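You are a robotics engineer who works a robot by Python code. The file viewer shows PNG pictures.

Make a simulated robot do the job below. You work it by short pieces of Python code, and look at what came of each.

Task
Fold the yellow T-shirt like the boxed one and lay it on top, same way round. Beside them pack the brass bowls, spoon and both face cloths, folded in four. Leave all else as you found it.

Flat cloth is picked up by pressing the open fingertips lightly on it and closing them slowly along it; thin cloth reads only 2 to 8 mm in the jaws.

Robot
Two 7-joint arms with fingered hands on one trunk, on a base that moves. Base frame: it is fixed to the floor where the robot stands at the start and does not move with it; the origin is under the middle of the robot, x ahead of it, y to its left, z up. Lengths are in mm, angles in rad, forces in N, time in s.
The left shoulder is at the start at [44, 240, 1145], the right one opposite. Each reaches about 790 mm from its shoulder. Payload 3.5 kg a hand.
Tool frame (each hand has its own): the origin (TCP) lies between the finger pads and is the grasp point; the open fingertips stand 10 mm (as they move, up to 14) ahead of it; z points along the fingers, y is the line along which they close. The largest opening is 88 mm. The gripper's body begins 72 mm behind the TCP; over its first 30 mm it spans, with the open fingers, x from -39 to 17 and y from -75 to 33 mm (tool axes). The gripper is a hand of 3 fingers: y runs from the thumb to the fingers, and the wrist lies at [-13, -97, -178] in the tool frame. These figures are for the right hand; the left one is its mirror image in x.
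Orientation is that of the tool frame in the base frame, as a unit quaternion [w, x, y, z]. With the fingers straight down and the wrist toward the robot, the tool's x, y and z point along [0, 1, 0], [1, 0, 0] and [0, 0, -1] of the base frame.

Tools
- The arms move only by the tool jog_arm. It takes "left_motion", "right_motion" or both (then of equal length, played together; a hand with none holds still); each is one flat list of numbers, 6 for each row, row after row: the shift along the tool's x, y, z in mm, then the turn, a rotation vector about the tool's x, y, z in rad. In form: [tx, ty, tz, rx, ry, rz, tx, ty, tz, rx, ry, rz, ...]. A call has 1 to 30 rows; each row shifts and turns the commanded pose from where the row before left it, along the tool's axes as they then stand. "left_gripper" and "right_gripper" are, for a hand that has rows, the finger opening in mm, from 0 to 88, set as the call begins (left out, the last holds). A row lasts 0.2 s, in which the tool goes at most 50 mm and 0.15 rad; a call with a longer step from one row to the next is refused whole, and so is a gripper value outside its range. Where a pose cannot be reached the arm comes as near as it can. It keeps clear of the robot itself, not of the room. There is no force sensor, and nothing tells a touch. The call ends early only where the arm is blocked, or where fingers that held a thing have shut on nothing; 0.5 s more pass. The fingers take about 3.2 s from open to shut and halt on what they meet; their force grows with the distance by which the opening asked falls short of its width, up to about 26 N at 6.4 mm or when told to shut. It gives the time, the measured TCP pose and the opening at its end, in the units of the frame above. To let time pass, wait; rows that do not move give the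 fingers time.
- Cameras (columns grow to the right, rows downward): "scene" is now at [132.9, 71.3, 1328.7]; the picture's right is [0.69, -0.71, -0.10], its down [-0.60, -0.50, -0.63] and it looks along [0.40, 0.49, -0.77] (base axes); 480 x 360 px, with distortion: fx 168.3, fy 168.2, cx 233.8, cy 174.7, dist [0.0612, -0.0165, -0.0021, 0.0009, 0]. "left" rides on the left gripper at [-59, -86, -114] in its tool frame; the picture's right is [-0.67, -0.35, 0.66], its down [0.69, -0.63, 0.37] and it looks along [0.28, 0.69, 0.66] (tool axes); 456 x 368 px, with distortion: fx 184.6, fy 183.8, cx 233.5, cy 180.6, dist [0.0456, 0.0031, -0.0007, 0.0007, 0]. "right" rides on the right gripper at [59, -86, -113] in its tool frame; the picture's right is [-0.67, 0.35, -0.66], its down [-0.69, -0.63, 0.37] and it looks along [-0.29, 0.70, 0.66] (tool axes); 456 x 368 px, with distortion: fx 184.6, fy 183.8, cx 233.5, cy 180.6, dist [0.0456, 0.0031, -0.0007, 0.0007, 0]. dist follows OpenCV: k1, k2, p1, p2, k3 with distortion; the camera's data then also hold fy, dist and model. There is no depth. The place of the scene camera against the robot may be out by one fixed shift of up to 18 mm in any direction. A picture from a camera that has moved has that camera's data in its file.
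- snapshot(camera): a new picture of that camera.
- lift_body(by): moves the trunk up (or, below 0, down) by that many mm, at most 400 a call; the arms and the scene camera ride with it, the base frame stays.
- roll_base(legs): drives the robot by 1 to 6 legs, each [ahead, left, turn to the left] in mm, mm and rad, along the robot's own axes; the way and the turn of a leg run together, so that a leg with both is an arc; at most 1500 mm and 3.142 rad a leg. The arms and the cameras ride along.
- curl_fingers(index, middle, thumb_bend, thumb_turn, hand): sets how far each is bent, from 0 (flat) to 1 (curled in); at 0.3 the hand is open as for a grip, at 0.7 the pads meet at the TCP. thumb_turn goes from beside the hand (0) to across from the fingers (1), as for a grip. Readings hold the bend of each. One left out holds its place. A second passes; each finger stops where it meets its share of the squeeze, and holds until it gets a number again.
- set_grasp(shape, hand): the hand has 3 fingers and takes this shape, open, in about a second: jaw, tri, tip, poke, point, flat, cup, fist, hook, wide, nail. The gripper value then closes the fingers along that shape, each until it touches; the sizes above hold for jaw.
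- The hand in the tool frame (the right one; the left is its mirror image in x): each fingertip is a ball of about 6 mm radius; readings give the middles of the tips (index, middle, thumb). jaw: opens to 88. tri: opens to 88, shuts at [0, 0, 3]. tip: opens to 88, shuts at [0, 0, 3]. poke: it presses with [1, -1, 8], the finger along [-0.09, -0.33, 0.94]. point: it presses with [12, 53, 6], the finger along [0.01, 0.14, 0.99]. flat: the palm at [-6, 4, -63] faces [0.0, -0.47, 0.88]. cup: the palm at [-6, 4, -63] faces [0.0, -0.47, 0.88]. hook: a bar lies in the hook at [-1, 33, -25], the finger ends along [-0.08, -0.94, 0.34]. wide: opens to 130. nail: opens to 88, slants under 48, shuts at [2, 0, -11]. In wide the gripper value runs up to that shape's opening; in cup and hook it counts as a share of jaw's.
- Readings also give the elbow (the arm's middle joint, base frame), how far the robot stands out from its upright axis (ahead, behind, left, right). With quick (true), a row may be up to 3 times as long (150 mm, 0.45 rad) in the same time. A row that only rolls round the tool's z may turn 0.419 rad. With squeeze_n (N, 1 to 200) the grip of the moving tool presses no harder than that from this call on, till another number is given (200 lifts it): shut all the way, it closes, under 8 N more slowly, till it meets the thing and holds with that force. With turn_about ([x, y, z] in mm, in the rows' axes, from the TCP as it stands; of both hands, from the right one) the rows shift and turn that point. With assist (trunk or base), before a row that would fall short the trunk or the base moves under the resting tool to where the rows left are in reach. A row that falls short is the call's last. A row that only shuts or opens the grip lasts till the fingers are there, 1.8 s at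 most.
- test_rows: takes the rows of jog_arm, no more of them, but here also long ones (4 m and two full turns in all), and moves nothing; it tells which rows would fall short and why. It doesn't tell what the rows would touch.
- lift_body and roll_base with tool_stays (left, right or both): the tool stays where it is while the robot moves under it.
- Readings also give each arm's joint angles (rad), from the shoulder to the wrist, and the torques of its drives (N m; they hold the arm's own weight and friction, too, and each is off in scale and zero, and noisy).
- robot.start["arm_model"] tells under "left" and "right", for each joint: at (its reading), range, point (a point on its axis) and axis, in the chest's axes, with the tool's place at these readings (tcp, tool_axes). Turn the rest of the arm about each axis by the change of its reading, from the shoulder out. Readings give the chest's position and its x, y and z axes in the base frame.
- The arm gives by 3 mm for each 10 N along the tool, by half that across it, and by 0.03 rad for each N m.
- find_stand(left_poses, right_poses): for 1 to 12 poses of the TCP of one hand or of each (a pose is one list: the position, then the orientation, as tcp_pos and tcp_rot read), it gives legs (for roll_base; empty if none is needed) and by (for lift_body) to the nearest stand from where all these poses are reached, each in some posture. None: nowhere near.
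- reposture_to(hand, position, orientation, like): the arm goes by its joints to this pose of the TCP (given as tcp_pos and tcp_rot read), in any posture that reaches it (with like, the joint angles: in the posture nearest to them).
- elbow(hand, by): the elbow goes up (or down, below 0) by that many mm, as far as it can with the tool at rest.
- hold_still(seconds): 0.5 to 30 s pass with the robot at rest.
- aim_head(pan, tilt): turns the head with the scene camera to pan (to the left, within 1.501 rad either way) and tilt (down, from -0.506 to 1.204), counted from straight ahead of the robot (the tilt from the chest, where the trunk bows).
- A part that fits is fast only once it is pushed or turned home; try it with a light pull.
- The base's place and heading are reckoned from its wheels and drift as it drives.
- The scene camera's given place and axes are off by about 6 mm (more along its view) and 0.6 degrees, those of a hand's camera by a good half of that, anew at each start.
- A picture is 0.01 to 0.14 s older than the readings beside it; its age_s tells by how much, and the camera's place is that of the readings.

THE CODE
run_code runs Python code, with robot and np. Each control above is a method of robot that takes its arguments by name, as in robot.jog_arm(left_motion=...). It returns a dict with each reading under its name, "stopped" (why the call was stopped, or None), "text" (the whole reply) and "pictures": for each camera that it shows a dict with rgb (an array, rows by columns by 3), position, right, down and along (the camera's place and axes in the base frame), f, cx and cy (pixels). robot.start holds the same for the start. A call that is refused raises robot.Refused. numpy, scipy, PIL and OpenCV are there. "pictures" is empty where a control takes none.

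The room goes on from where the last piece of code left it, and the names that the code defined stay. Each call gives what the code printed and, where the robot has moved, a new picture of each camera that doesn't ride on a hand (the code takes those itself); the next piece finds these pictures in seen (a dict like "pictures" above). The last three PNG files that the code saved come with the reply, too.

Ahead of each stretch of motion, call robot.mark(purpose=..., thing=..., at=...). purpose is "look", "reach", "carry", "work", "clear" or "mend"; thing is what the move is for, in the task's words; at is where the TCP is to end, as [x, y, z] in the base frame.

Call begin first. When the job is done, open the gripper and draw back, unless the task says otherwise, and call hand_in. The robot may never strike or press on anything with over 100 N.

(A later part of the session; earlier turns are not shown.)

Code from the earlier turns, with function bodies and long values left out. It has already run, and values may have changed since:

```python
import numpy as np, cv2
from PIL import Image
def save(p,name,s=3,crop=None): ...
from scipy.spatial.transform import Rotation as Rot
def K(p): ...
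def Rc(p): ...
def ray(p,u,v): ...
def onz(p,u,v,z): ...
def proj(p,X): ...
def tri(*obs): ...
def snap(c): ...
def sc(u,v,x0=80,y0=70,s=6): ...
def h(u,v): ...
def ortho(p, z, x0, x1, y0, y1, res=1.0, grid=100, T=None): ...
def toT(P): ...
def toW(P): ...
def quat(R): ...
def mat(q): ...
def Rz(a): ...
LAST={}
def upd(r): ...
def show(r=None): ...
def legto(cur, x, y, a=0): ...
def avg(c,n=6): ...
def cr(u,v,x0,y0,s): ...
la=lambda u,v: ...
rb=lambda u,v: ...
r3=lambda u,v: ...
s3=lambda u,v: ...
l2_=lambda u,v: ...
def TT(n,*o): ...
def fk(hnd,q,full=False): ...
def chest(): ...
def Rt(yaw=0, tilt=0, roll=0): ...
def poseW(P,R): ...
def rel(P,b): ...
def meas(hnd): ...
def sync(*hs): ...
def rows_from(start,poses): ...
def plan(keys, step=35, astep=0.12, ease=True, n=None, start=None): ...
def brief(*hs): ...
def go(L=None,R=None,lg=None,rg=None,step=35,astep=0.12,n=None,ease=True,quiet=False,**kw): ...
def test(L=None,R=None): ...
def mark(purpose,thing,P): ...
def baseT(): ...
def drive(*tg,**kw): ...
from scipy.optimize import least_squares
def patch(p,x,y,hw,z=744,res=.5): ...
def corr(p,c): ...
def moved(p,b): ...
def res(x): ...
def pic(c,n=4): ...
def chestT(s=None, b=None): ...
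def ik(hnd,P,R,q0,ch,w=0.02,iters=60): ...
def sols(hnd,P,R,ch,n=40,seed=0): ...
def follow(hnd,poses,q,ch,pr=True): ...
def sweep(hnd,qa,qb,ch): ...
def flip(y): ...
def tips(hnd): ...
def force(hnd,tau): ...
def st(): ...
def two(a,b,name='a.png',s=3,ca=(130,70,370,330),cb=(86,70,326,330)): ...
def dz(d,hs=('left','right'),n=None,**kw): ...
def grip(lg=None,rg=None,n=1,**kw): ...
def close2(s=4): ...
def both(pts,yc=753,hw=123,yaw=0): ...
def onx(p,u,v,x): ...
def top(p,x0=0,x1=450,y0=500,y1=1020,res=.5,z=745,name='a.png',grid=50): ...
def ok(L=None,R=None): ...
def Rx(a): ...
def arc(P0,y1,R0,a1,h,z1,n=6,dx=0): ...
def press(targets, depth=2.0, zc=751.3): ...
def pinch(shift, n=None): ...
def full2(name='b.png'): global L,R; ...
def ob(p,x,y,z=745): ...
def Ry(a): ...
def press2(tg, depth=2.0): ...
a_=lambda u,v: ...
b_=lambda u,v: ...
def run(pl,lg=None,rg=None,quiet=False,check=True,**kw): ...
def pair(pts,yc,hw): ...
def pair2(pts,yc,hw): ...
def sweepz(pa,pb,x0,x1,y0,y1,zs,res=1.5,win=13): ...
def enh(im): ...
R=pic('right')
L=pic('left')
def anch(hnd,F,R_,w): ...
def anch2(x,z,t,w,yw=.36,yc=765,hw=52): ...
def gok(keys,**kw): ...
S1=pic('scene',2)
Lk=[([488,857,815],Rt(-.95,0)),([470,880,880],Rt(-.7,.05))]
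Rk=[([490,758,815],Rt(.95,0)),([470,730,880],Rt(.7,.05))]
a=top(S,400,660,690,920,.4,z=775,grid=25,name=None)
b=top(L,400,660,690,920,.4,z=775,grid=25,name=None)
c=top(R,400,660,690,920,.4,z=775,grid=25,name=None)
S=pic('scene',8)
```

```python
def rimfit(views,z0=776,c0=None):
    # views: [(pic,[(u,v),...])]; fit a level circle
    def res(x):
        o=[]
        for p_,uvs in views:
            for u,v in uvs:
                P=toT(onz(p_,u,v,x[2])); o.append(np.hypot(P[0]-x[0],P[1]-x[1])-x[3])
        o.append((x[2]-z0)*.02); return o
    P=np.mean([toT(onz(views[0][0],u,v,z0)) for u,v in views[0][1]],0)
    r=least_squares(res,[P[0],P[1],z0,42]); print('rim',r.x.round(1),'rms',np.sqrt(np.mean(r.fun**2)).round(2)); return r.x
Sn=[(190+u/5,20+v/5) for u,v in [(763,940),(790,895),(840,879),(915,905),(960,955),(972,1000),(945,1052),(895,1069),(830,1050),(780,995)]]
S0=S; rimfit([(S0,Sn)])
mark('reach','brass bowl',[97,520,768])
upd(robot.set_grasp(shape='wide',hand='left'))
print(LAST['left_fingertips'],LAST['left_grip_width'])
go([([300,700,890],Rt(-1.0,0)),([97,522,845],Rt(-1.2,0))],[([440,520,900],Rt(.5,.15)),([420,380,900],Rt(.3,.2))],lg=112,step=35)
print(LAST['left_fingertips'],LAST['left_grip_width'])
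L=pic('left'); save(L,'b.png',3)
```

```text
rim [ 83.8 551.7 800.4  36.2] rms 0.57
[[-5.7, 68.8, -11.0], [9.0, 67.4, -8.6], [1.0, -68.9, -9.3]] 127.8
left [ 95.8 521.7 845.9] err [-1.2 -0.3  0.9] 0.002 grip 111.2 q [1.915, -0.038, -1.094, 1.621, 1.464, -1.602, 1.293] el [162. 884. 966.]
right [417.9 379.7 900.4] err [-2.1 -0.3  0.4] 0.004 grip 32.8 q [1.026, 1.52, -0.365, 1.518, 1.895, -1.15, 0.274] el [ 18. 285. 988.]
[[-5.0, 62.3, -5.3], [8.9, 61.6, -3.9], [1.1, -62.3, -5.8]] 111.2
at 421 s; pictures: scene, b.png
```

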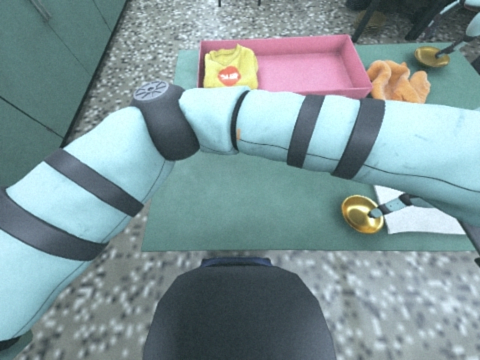

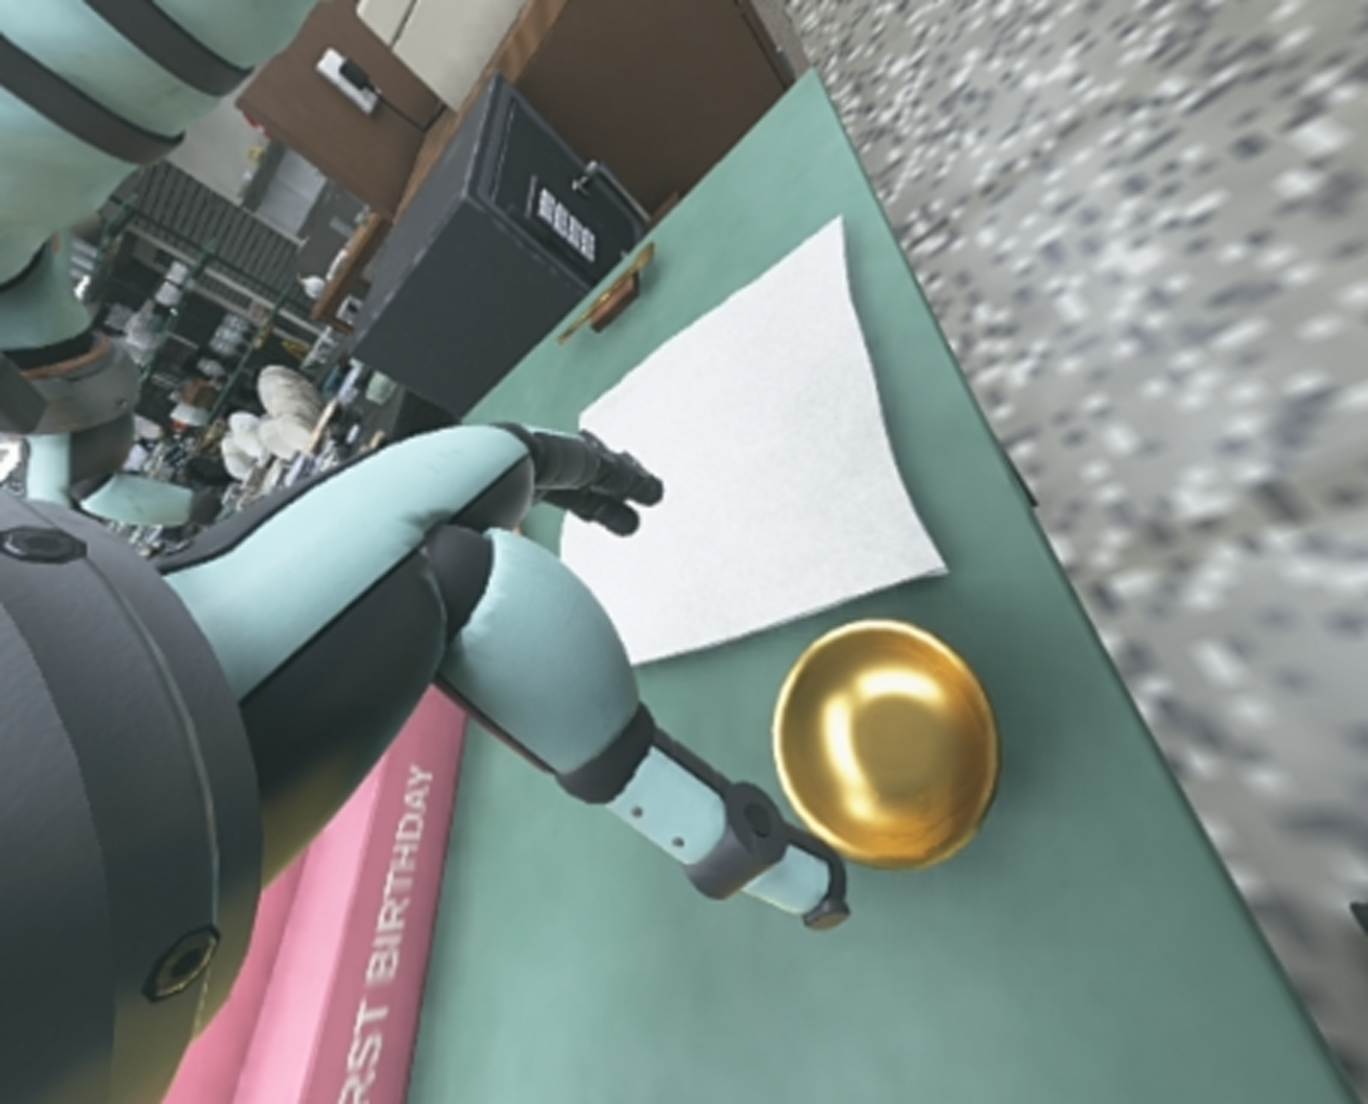

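```python
def goldrim(p_,box,n=24):
    x0,y0,x1,y1=box; im=cv2.resize(p_['rgb'][y0:y1,x0:x1],None,fx=4,fy=4,interpolation=cv2.INTER_CUBIC).astype(int)
    m=((im[...,0]-im[...,1])>-8).astype(np.uint8); m&=((im[...,0]-im[...,2])>10).astype(np.uint8)
    m=cv2.morphologyEx(m,cv2.MORPH_CLOSE,np.ones((9,9),np.uint8))
    c=max(cv2.findContours(m,cv2.RETR_EXTERNAL,cv2.CHAIN_APPROX_NONE)[0],key=cv2.contourArea)[:,0]
    c=c[::len(c)//n]; return [(x0+(u+.5)/4-.5,y0+(v+.5)/4-.5) for u,v in c]
Ln=[(u/3-.33,v/3-.33) for u,v in [(773,735),(800,660),(875,619),(955,655),(999,745),(975,830),(905,869),(835,852)]]
Sn2=[(u-.4,v-.4) for u,v in Sn]
x=rimfit([(S0,Sn2),(L,Ln)])
for z in (770,776,782):
    print(z,np.mean([toT(onz(L,u,v,z)) for u,v in Ln],0).round(1),np.mean([toT(onz(S0,u,v,z)) for u,v in Sn2],0).round(1))
```

```text
rim [ 85.9 538.9 780.5  38. ] rms 2.24
770 [ 83.8 540.3 770. ] [ 89.3 529.5 770. ]
776 [ 81.3 541.7 776. ] [ 88.1 533.9 776. ]
782 [ 78.8 543.  782. ] [ 87.  538.3 782. ]
at 421 s; pictures: none, as the robot has not moved
```

```python
L0=L
RL=Rt(-1.2,0)
go([([82,541,800],RL)],None,lg=100,step=18)
L=pic('left'); save(L,'b.png',3); print(tips('left').round(1))
```

```text
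left [ 81.  540.6 801.1] err [-1.  -0.4  1.1] 0.005 grip 101.6 q [1.871, 0.01, -1.234, 1.738, 1.365, -1.513, 1.377] el [168. 900. 955.]
[[ 96.2 488.2 801.5]
 [109.3 491.4 800.6]
 [ 61.  592.1 804.1]]
at 423 s; pictures: scene, b.png
```

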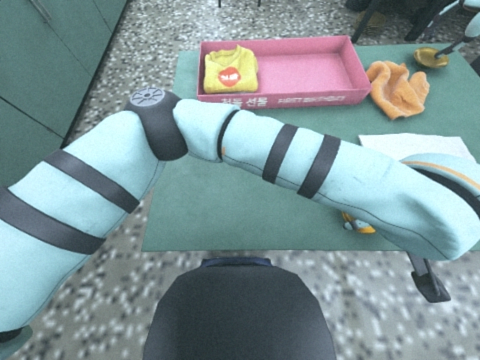

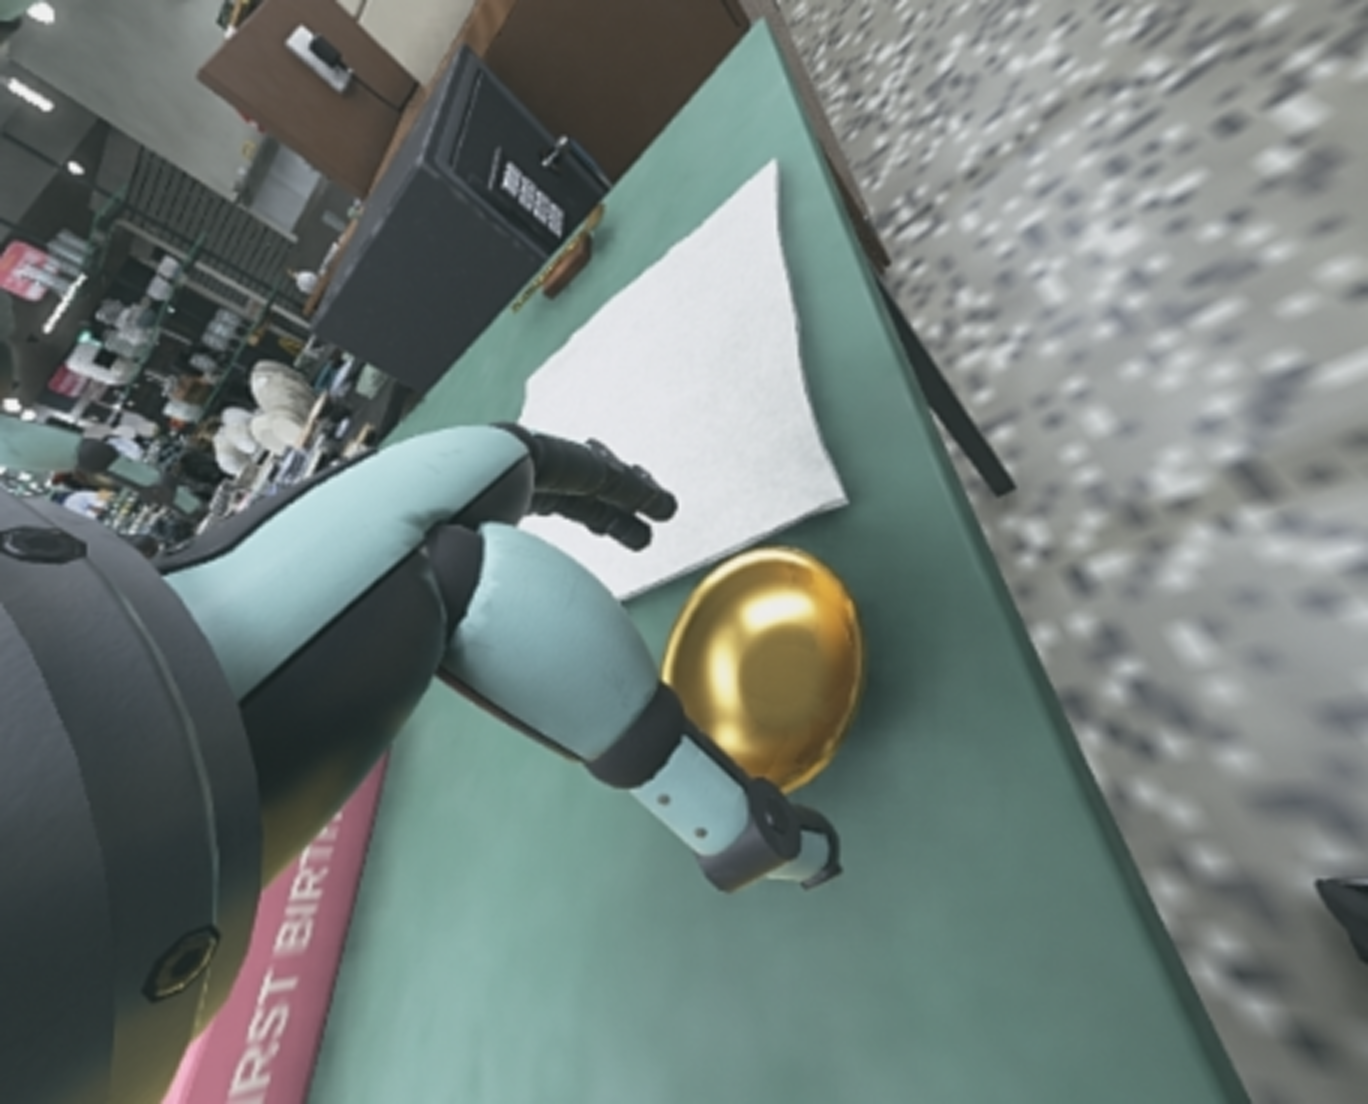

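```python
Ln2=[(u/3-.33,v/3-.33) for u,v in [(664,665),(695,592),(770,546),(835,572),(864,650),(840,738),(790,791)]]
x=rimfit([(L0,Ln),(L,Ln2)])
x=rimfit([(L0,Ln),(L,Ln2),(S0,Sn2)])
```

```text
rim [ 87.1 537.6 769.8  39.3] rms 0.48
rim [ 86.1 537.2 775.   38.7] rms 2.82
at 423 s; pictures: none, as the robot has not moved
```

```python
go([([86,537.5,778],RL),([86.5,537.5,761],RL)],None,step=12,quiet=True)
grip(0,None,squeeze_n=14); print(LAST['left_grip_width'],tips('left').round(1))
mark('carry','brass bowl',[484,505,765])
go([([88,538,800],RL)],None,step=10)
L=pic('left'); save(L,'b.png',3)
```

```text
57.2 [[ 94.5 500.9 759. ]
 [105.1 511.6 757.9]
 [ 72.  570.9 758.7]]
left [ 86.8 537.5 801.3] err [-1.2 -0.5  1.3] 0.002 grip 56.8 q [1.869, 0.009, -1.229, 1.714, 1.367, -1.501, 1.349] el [168. 899. 954.]
at 428 s; pictures: scene, b.png
```

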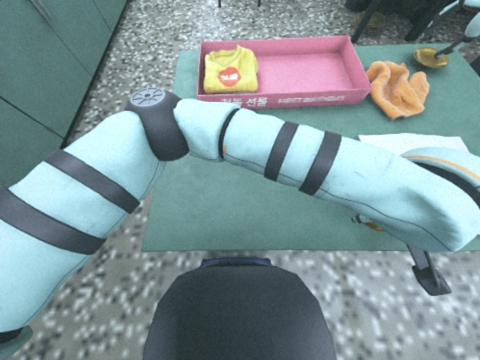

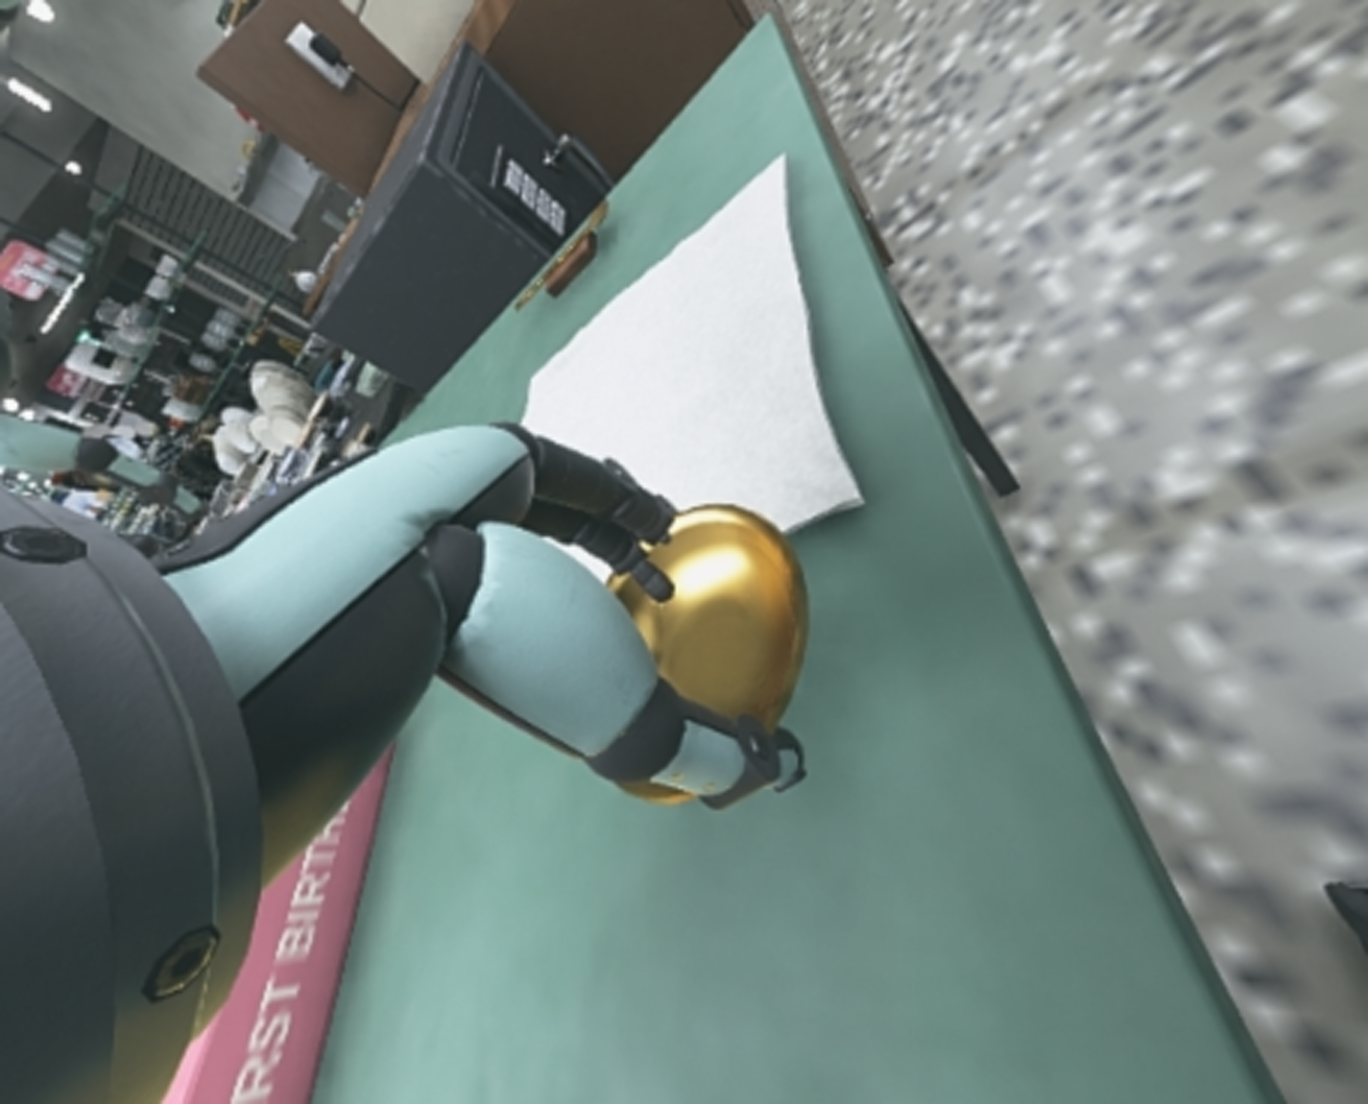

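```python
save(L,'a.png',10,(185,140,295,285))
S=pic('scene',4); R=pic('right',4); save(R,'b.png',3)
print(LAST['left_fingertips'],LAST['left_bend'],tips('left').round(1))
for t_ in tips('left'): print(proj(L,toW(t_)))
Ln3=[(u/3-.33,v/3-.33) for u,v in [(608,582),(680,513),(725,503),(780,528),(808,610),(795,690),(778,725),(660,805),(622,790)]]
def rim3(p_,uvs,c0,r0=39.3):
    rays=[]
    for u,v in uvs:
        a=toT(onz(p_,u,v,800));b=toT(onz(p_,u,v,780)); rays.append((a,b-a))
    def res(x):
        n=Rot.from_rotvec([x[3],x[4],0]).apply([0,0,1]); o=[]
        for a,d in rays:
            t=(x[:3]-a)@n/(d@n); o.append(np.linalg.norm(a+t*d-x[:3])-r0)
        return o+[x[3]*.3,x[4]*.3]
    r=least_squares(res,[*c0,0,0]); print(r.x.round(2),np.sqrt(np.mean(r.fun**2)).round(2)); return r.x
rim3(L,Ln3,(87,537,810))
```

```text
[[-4.5, 37.1, 3.0], [8.2, 30.4, 3.3], [0.6, -36.2, 1.1]] [0.42, 0.48, 0.43, 0.99] [[ 96.  501.2 798.4]
 [105.4 512.1 798.1]
 [ 74.2 571.4 800.1]]
[[224.9703 182.162 ]]
[[218.6862 195.614 ]]
[[251.8083 253.6686]]
[ 87.05 539.07 810.72   0.02  -0.02] 0.13
at 428 s; pictures: a.png, b.png
```

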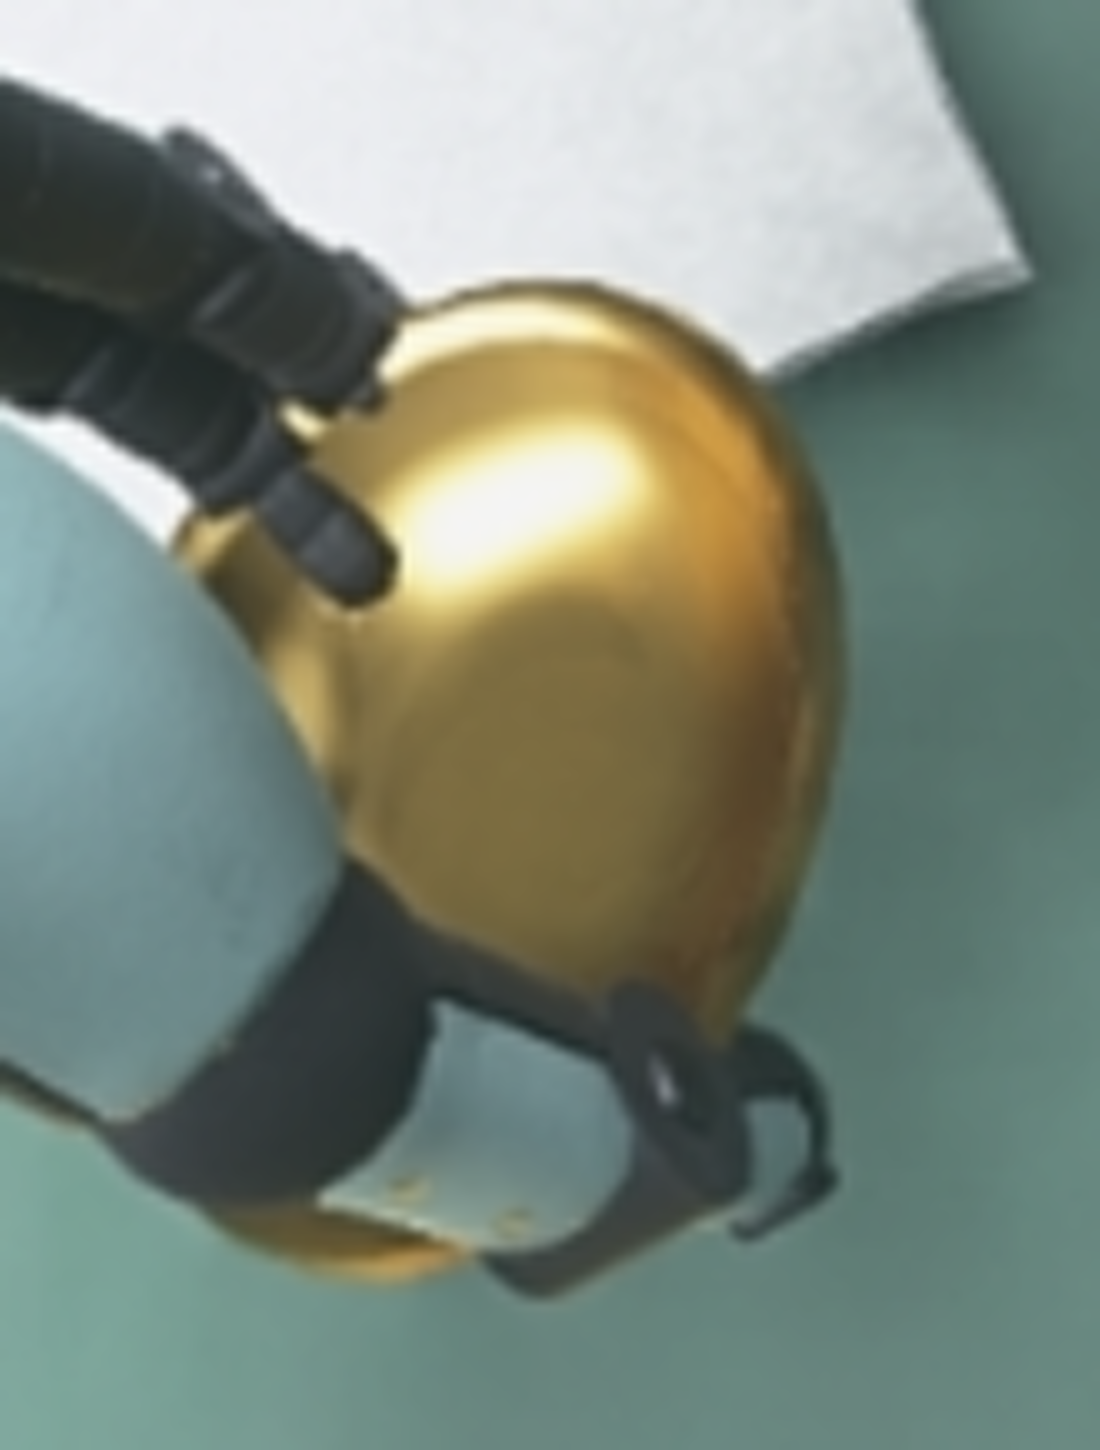

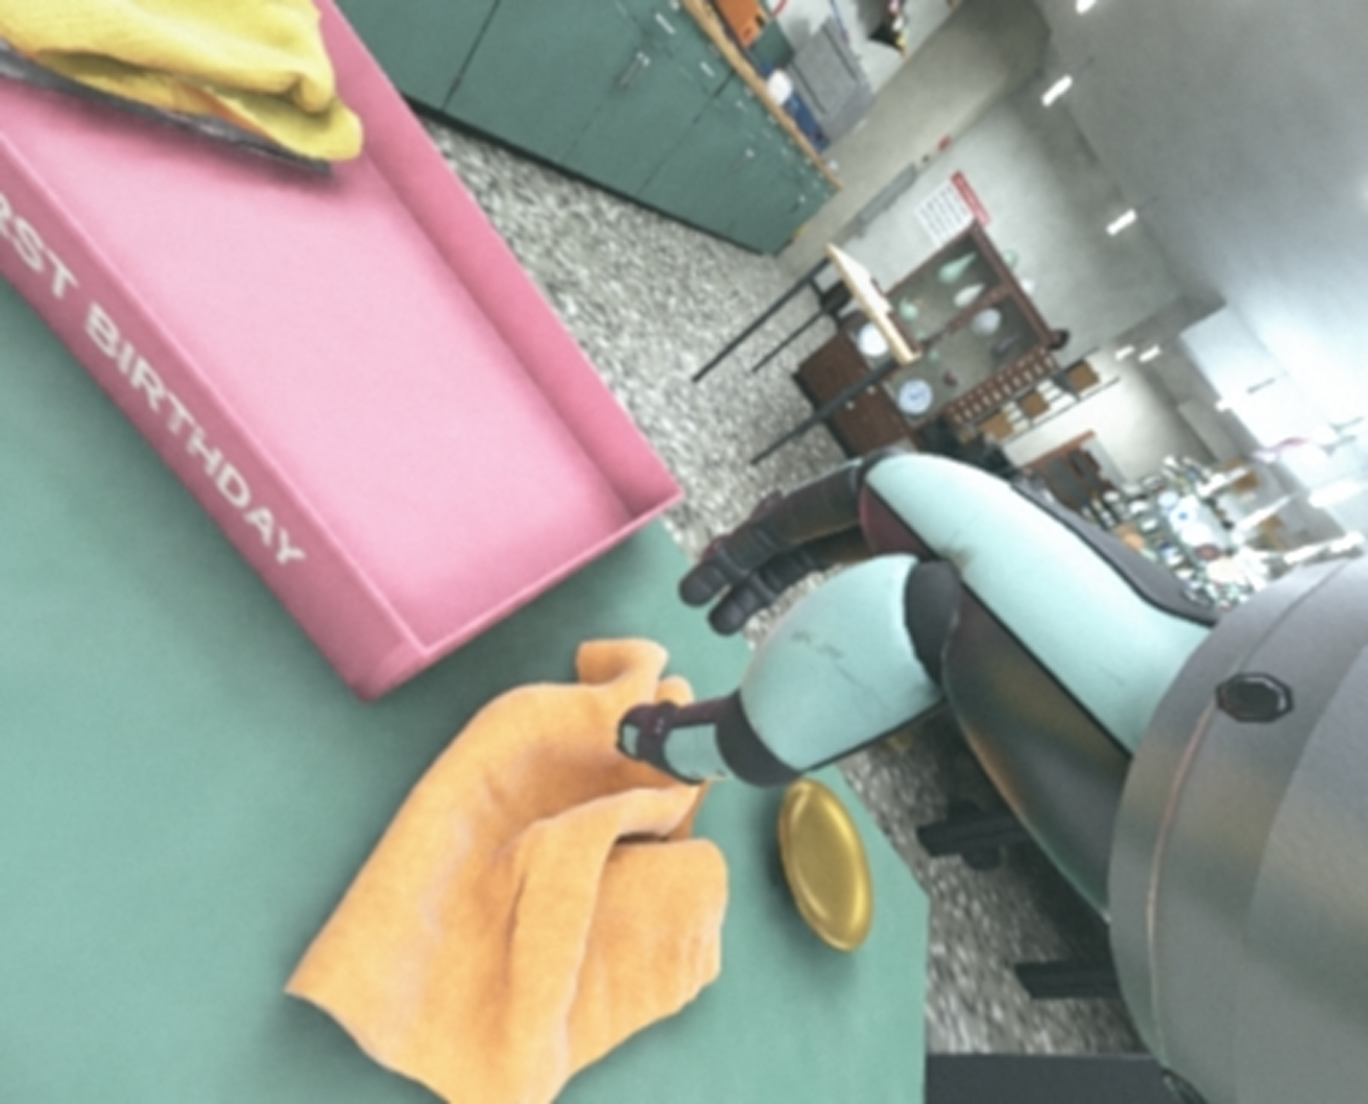

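```python
go([([150,620,870],RL),([420,862,925],RL)],[([415,450,915],Rt(.25,.2)),([400,540,930],Rt(.1,.15))],step=30)
upd(robot.lift_body(by=-70)); sync()
drive((-234,440,0)); brief()
print(LAST['trunk travel left (down, up)'],LAST['stands out'],chestT()[0])
full2()
S=pic('scene',6); save(S,'a.png',3)
```

```text
left [419.3 862.2 926.1] err [-0.7  0.2  1.1] 0.001 grip 55.4 q [1.744, 0.761, -0.749, 1.253, 2.108, -1.682, 0.141] el [ 187. 1125.  992.]
right [397.7 540.1 931.2] err [-2.3  0.1  1.2] 0.004 grip 32.8 q [1.428, 1.361, -0.639, 1.897, 1.6, -1.573, 1.237] el [  82.  322. 1001.]
base [-230.718  434.562    0.007] None
left [424.6 500.5 856.4] err [0. 0. 0.] 0.0 grip 55.2 q [1.892, 0.885, -0.744, 1.454, 2.154, -1.717, 0.304] el [223. 785. 907.]
right [404.3 178.4 860.8] err [0. 0. 0.] 0.0 grip 32.8 q [1.588, 1.522, -0.607, 2.026, 1.716, -1.613, 1.318] el [104. -53. 930.]
[-15.0, 439.0] [690.0, 260.0, 420.0, 560.0] [-111.4736  435.7782  903.    ]
at 436 s; pictures: scene, b.png, a.png
```

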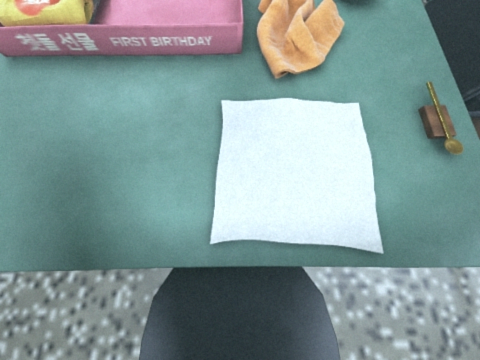

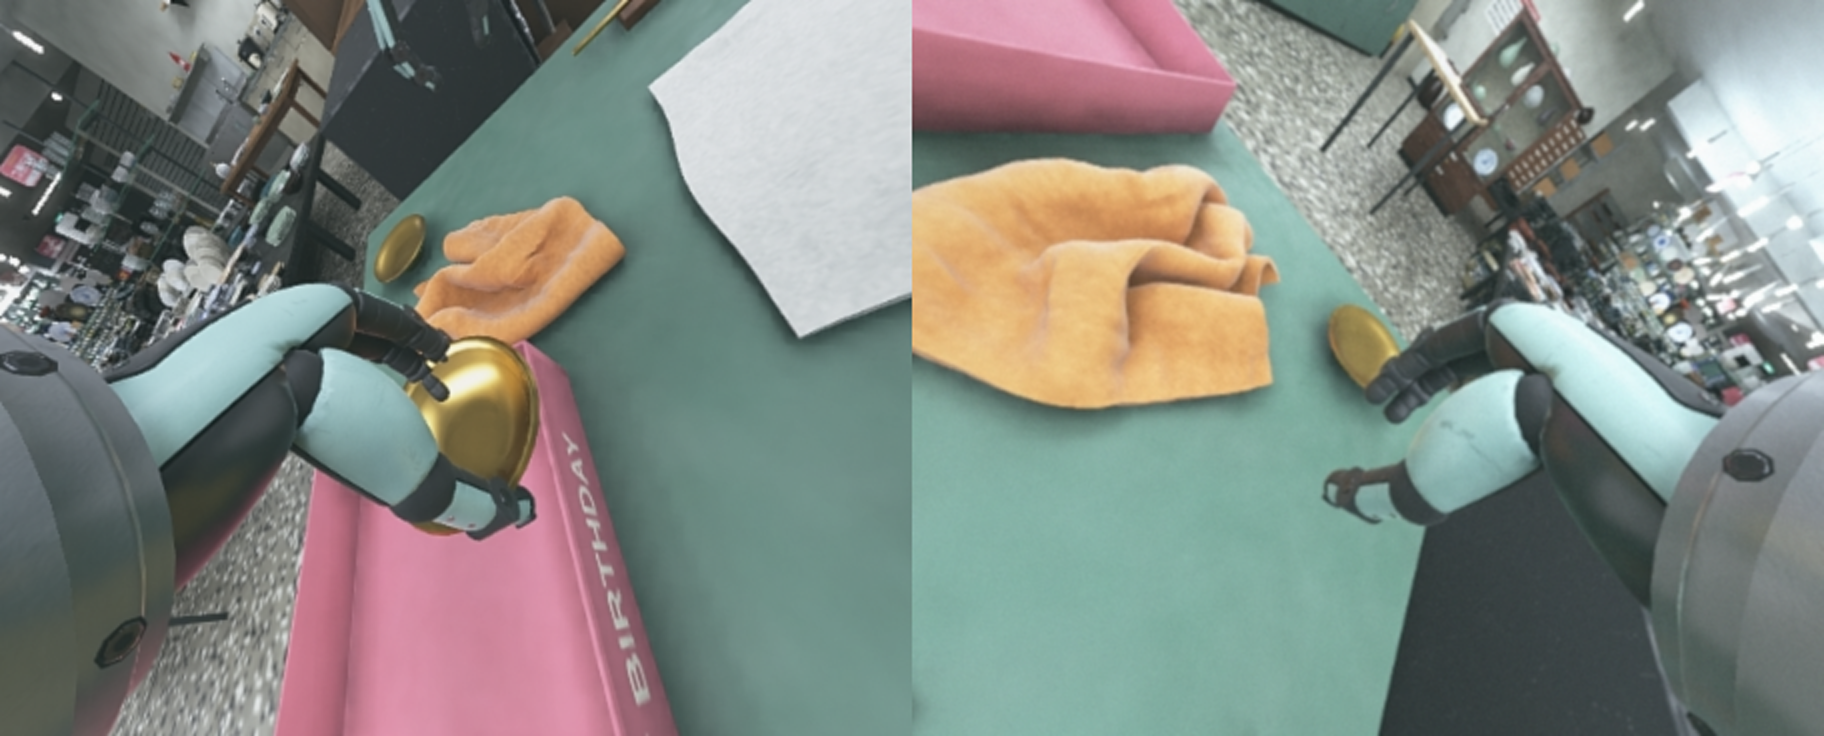

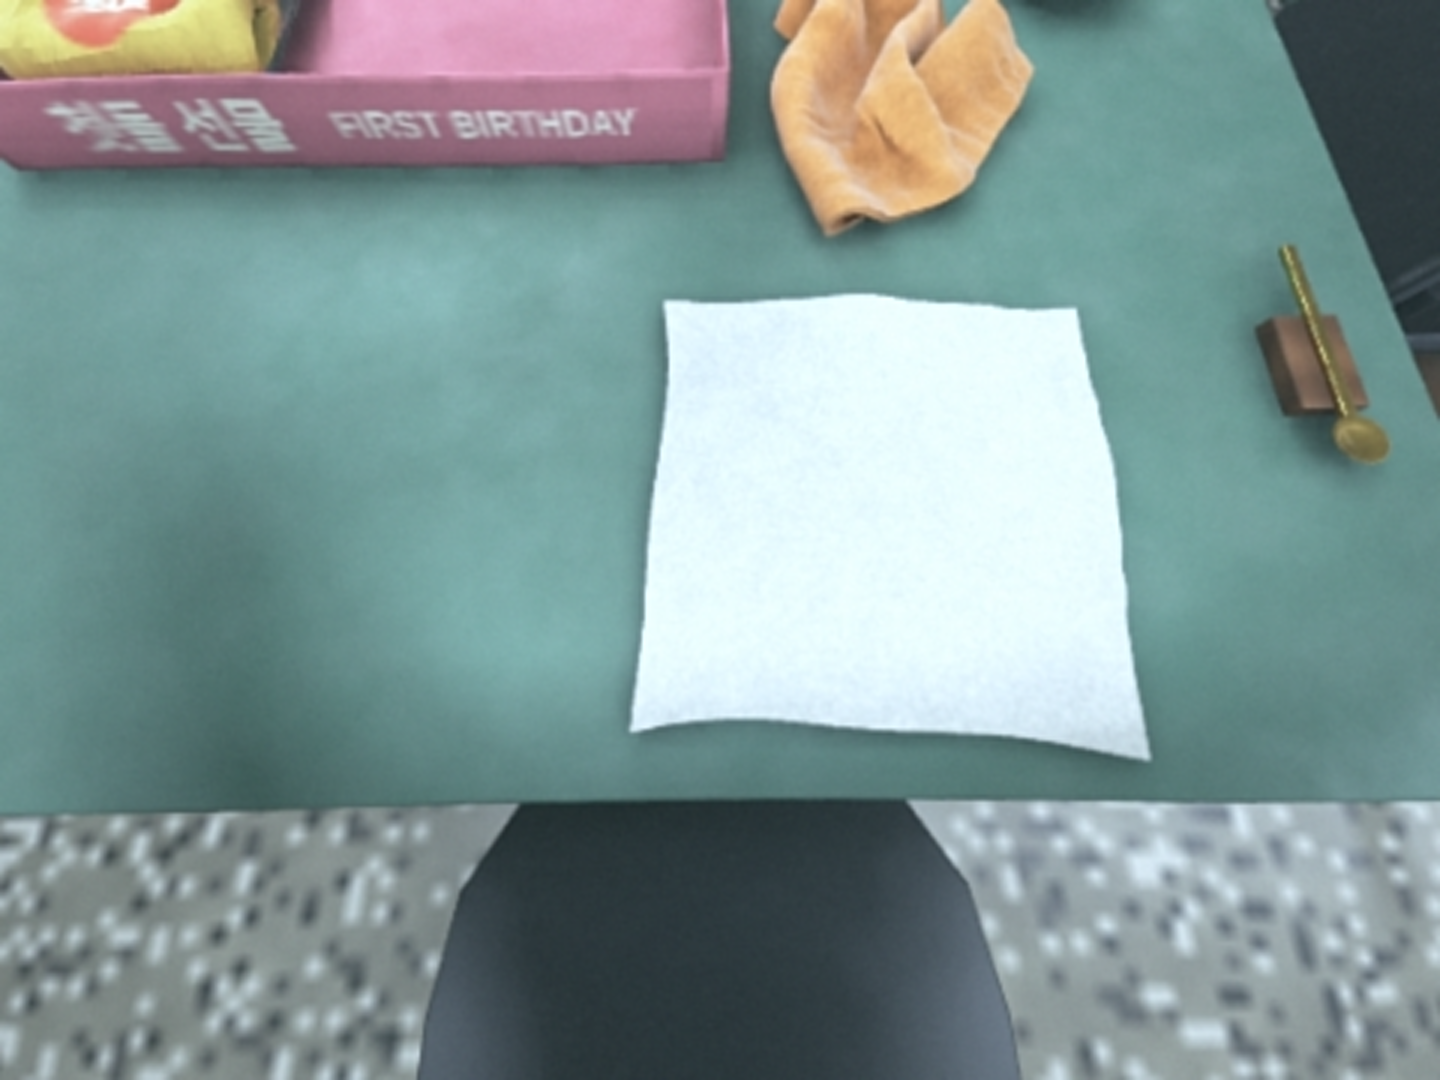

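```python
mark('look','box',[424,500,856])
upd(robot.aim_head(pan=0,tilt=0.5))
S=pic('scene',8); save(S,'a.png',4,(60,40,480,240))
top(S,380,700,80,760,.5,z=792,grid=50,name='b.png')
TT('boxNR',(L,263,171),(S,0,0)) if 0 else None
```

```text
at 438 s; pictures: scene, a.png, b.png
```

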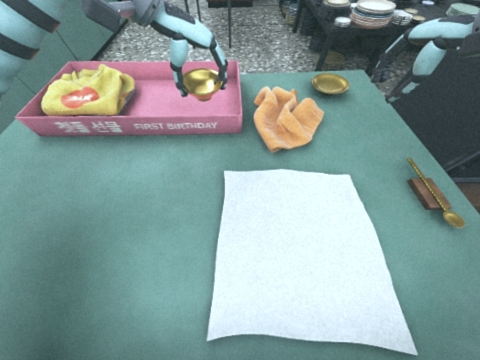

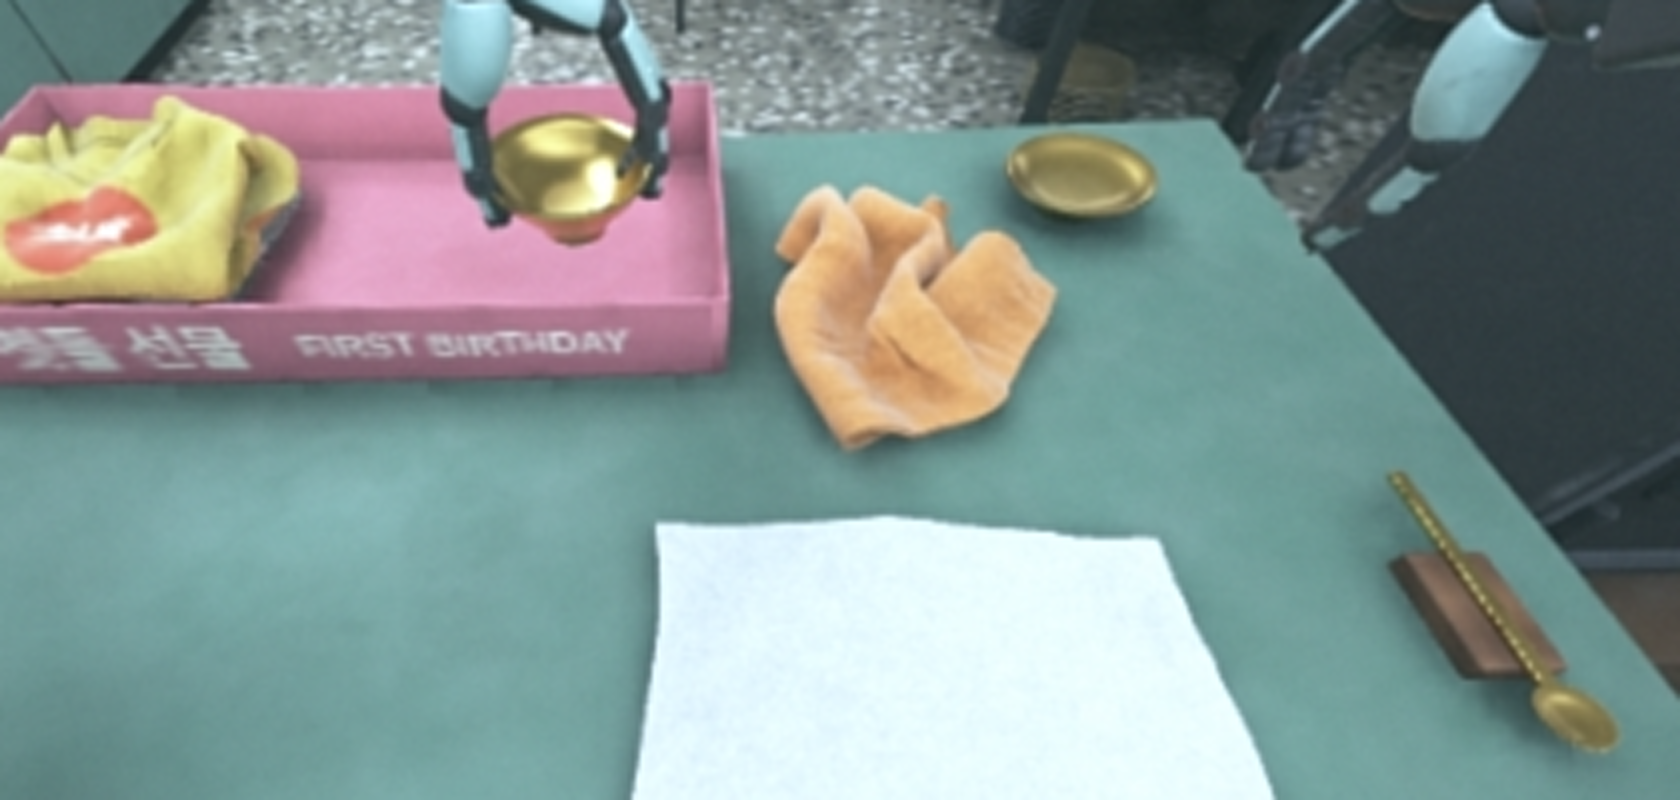

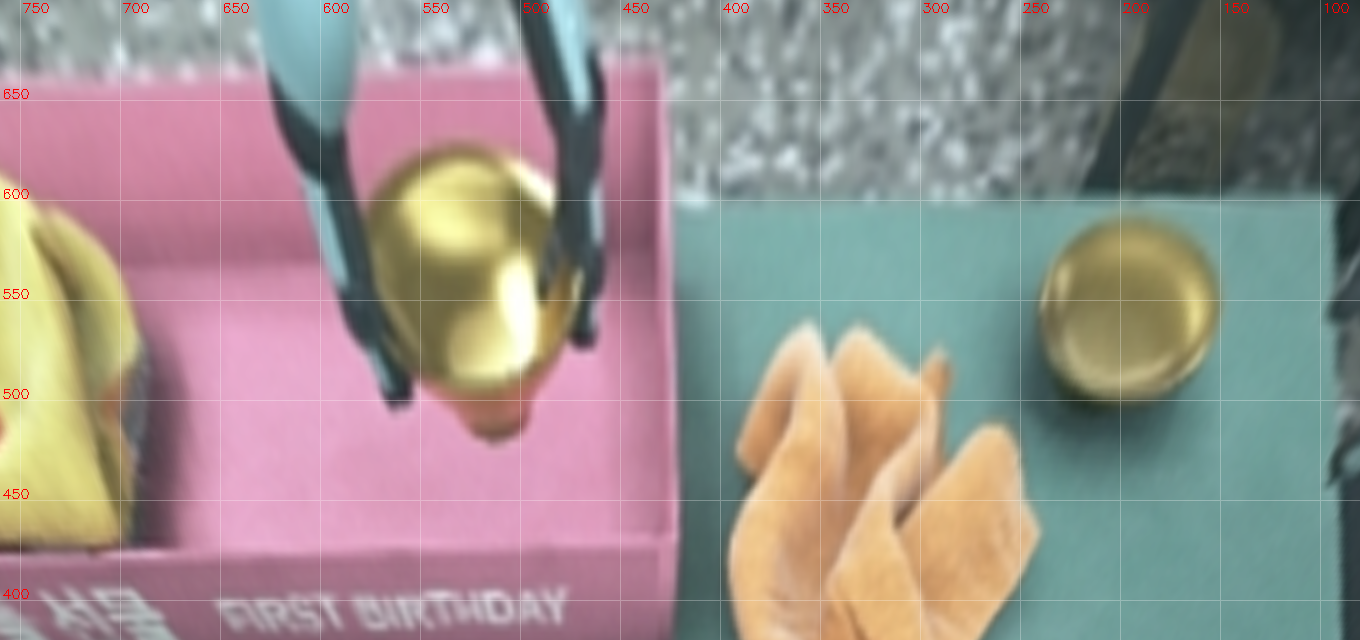

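```python
mark('carry','brass bowl',[484,494,764])
go([([474,496,845],RL),([484,494,805],RL),([484,494,768],RL)],None,step=16,quiet=True)
go([([484,494,763],RL)],None,n=2,quiet=True); st()
grip(92,None); print(LAST['left_grip_width'],LAST['left_fingertips'])
L=pic('left'); save(L,'b.png',3)
```

```text
left [483.9 494.1 764.8] err [-0.1  0.1  1.8] g 54.2 tipz [762.3 761.7 762.7] tau [14.64, 4.07, 3.83, 2.08, 0.17, -0.1] bend [0.43, 0.48, 0.44, 0.99]
right [404.1 179.2 860.9] err [-0.2  0.8  0.1] g 32.8 tipz [861.3 861.3 853.8] tau [8.19, 6.21, 4.53, -0.26, -0.33, 0.07] bend [0.55, 0.55, 0.56, 1.0]
91.8 [[-5.6, 52.9, 1.4], [10.3, 51.8, 1.6], [-0.3, -51.3, 0.1]]
at 443 s; pictures: scene, b.png
```

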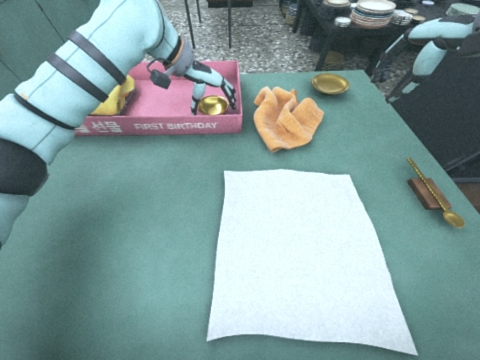

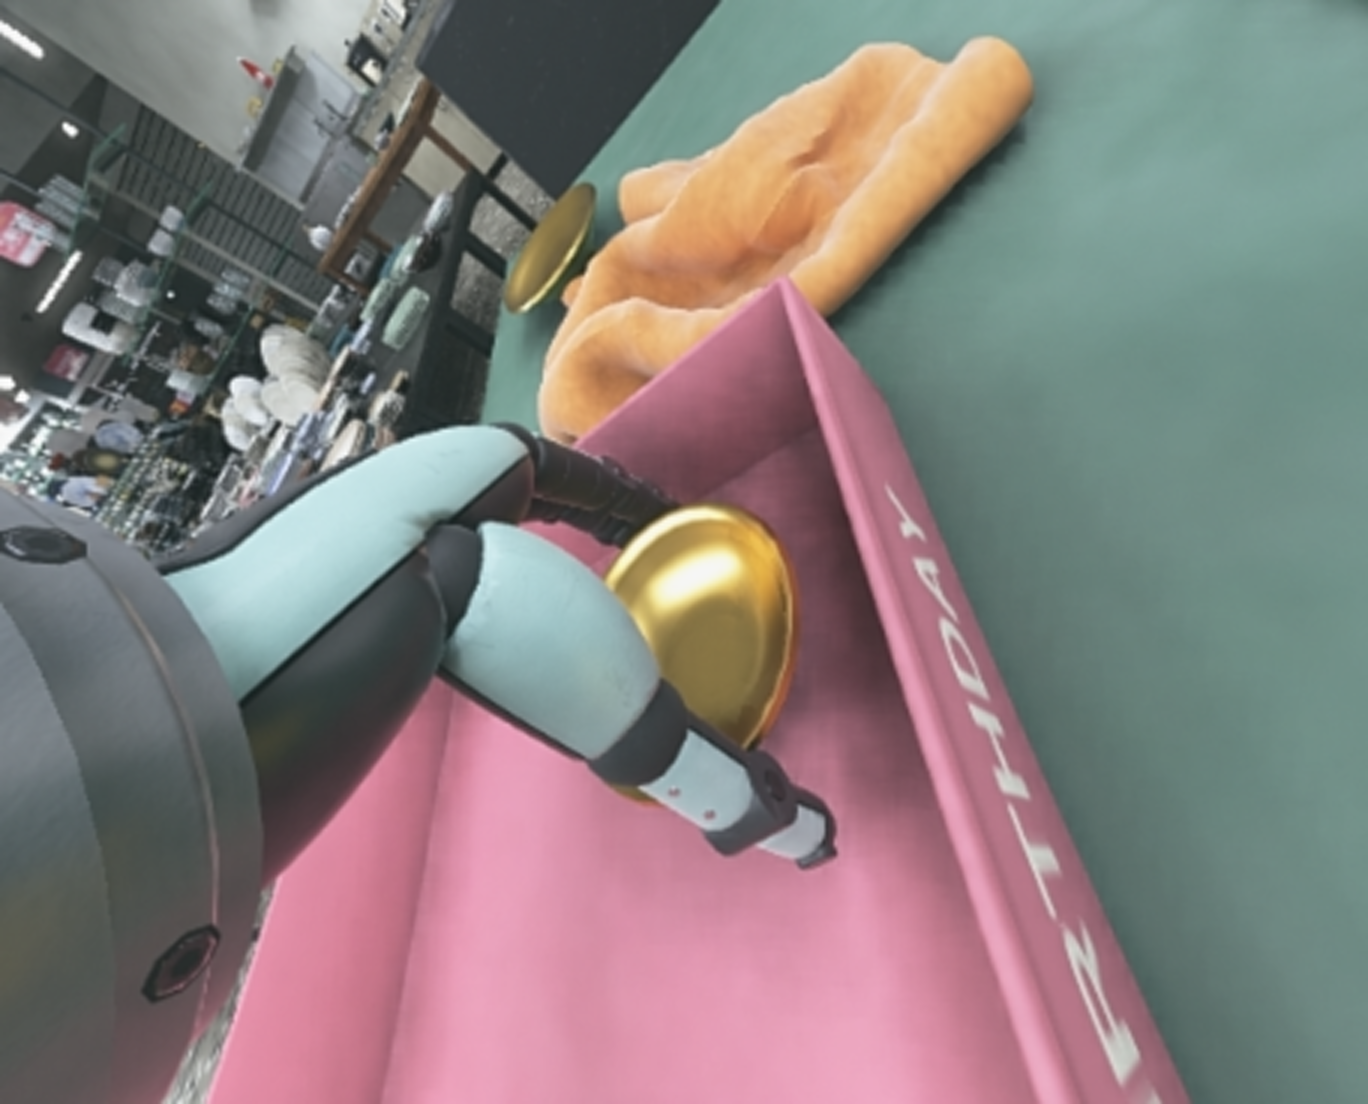

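```python
Sf=[(60+u/4-.375,40+v/4-.375) for u,v in [(1006,170),(1025,143),(1075,132),(1130,146),(1158,182),(1140,207),(1090,217),(1035,202)]]
Lf=[(u/3-.33,v/3-.33) for u,v in [(591,183),(508,309),(520,312),(597,200),(545,222),(565,265)]]
L0=L;S0=S
x=rimfit([(S0,Sf),(L0,Lf)],z0=768)
mark('reach','brass bowl',[x[0],x[1],760])
upd(robot.set_grasp(shape='wide',hand='right'))
RR=Rt(0,.06)
go([([484,494,815],RL),([440,560,880],Rt(-.9,.1))],[([500,172,850],Rt(0.05,.12)),([x[0]-6,x[1],812],RR)],step=22)
R=pic('right'); save(R,'b.png',3); S=pic('scene',4); save(S,'a.png',6,(170,40,380,160))
```

```text
rim [598.7 162.5 758.6  51.6] rms 3.76
left [439.5 560.6 879.9] err [-0.5  0.6 -0.1] 0.003 grip 91.6 q [1.824, 1.066, -0.677, 1.58, 2.03, -1.599, 0.487] el [196. 836. 910.]
right [593.  162.4 812.3] err [ 0.2 -0.2  0.3] 0.002 grip 129.6 q [1.819, 0.962, -0.731, 1.019, 1.44, -1.51, 0.833] el [219.  69. 896.]
at 447 s; pictures: scene, b.png, a.png
```

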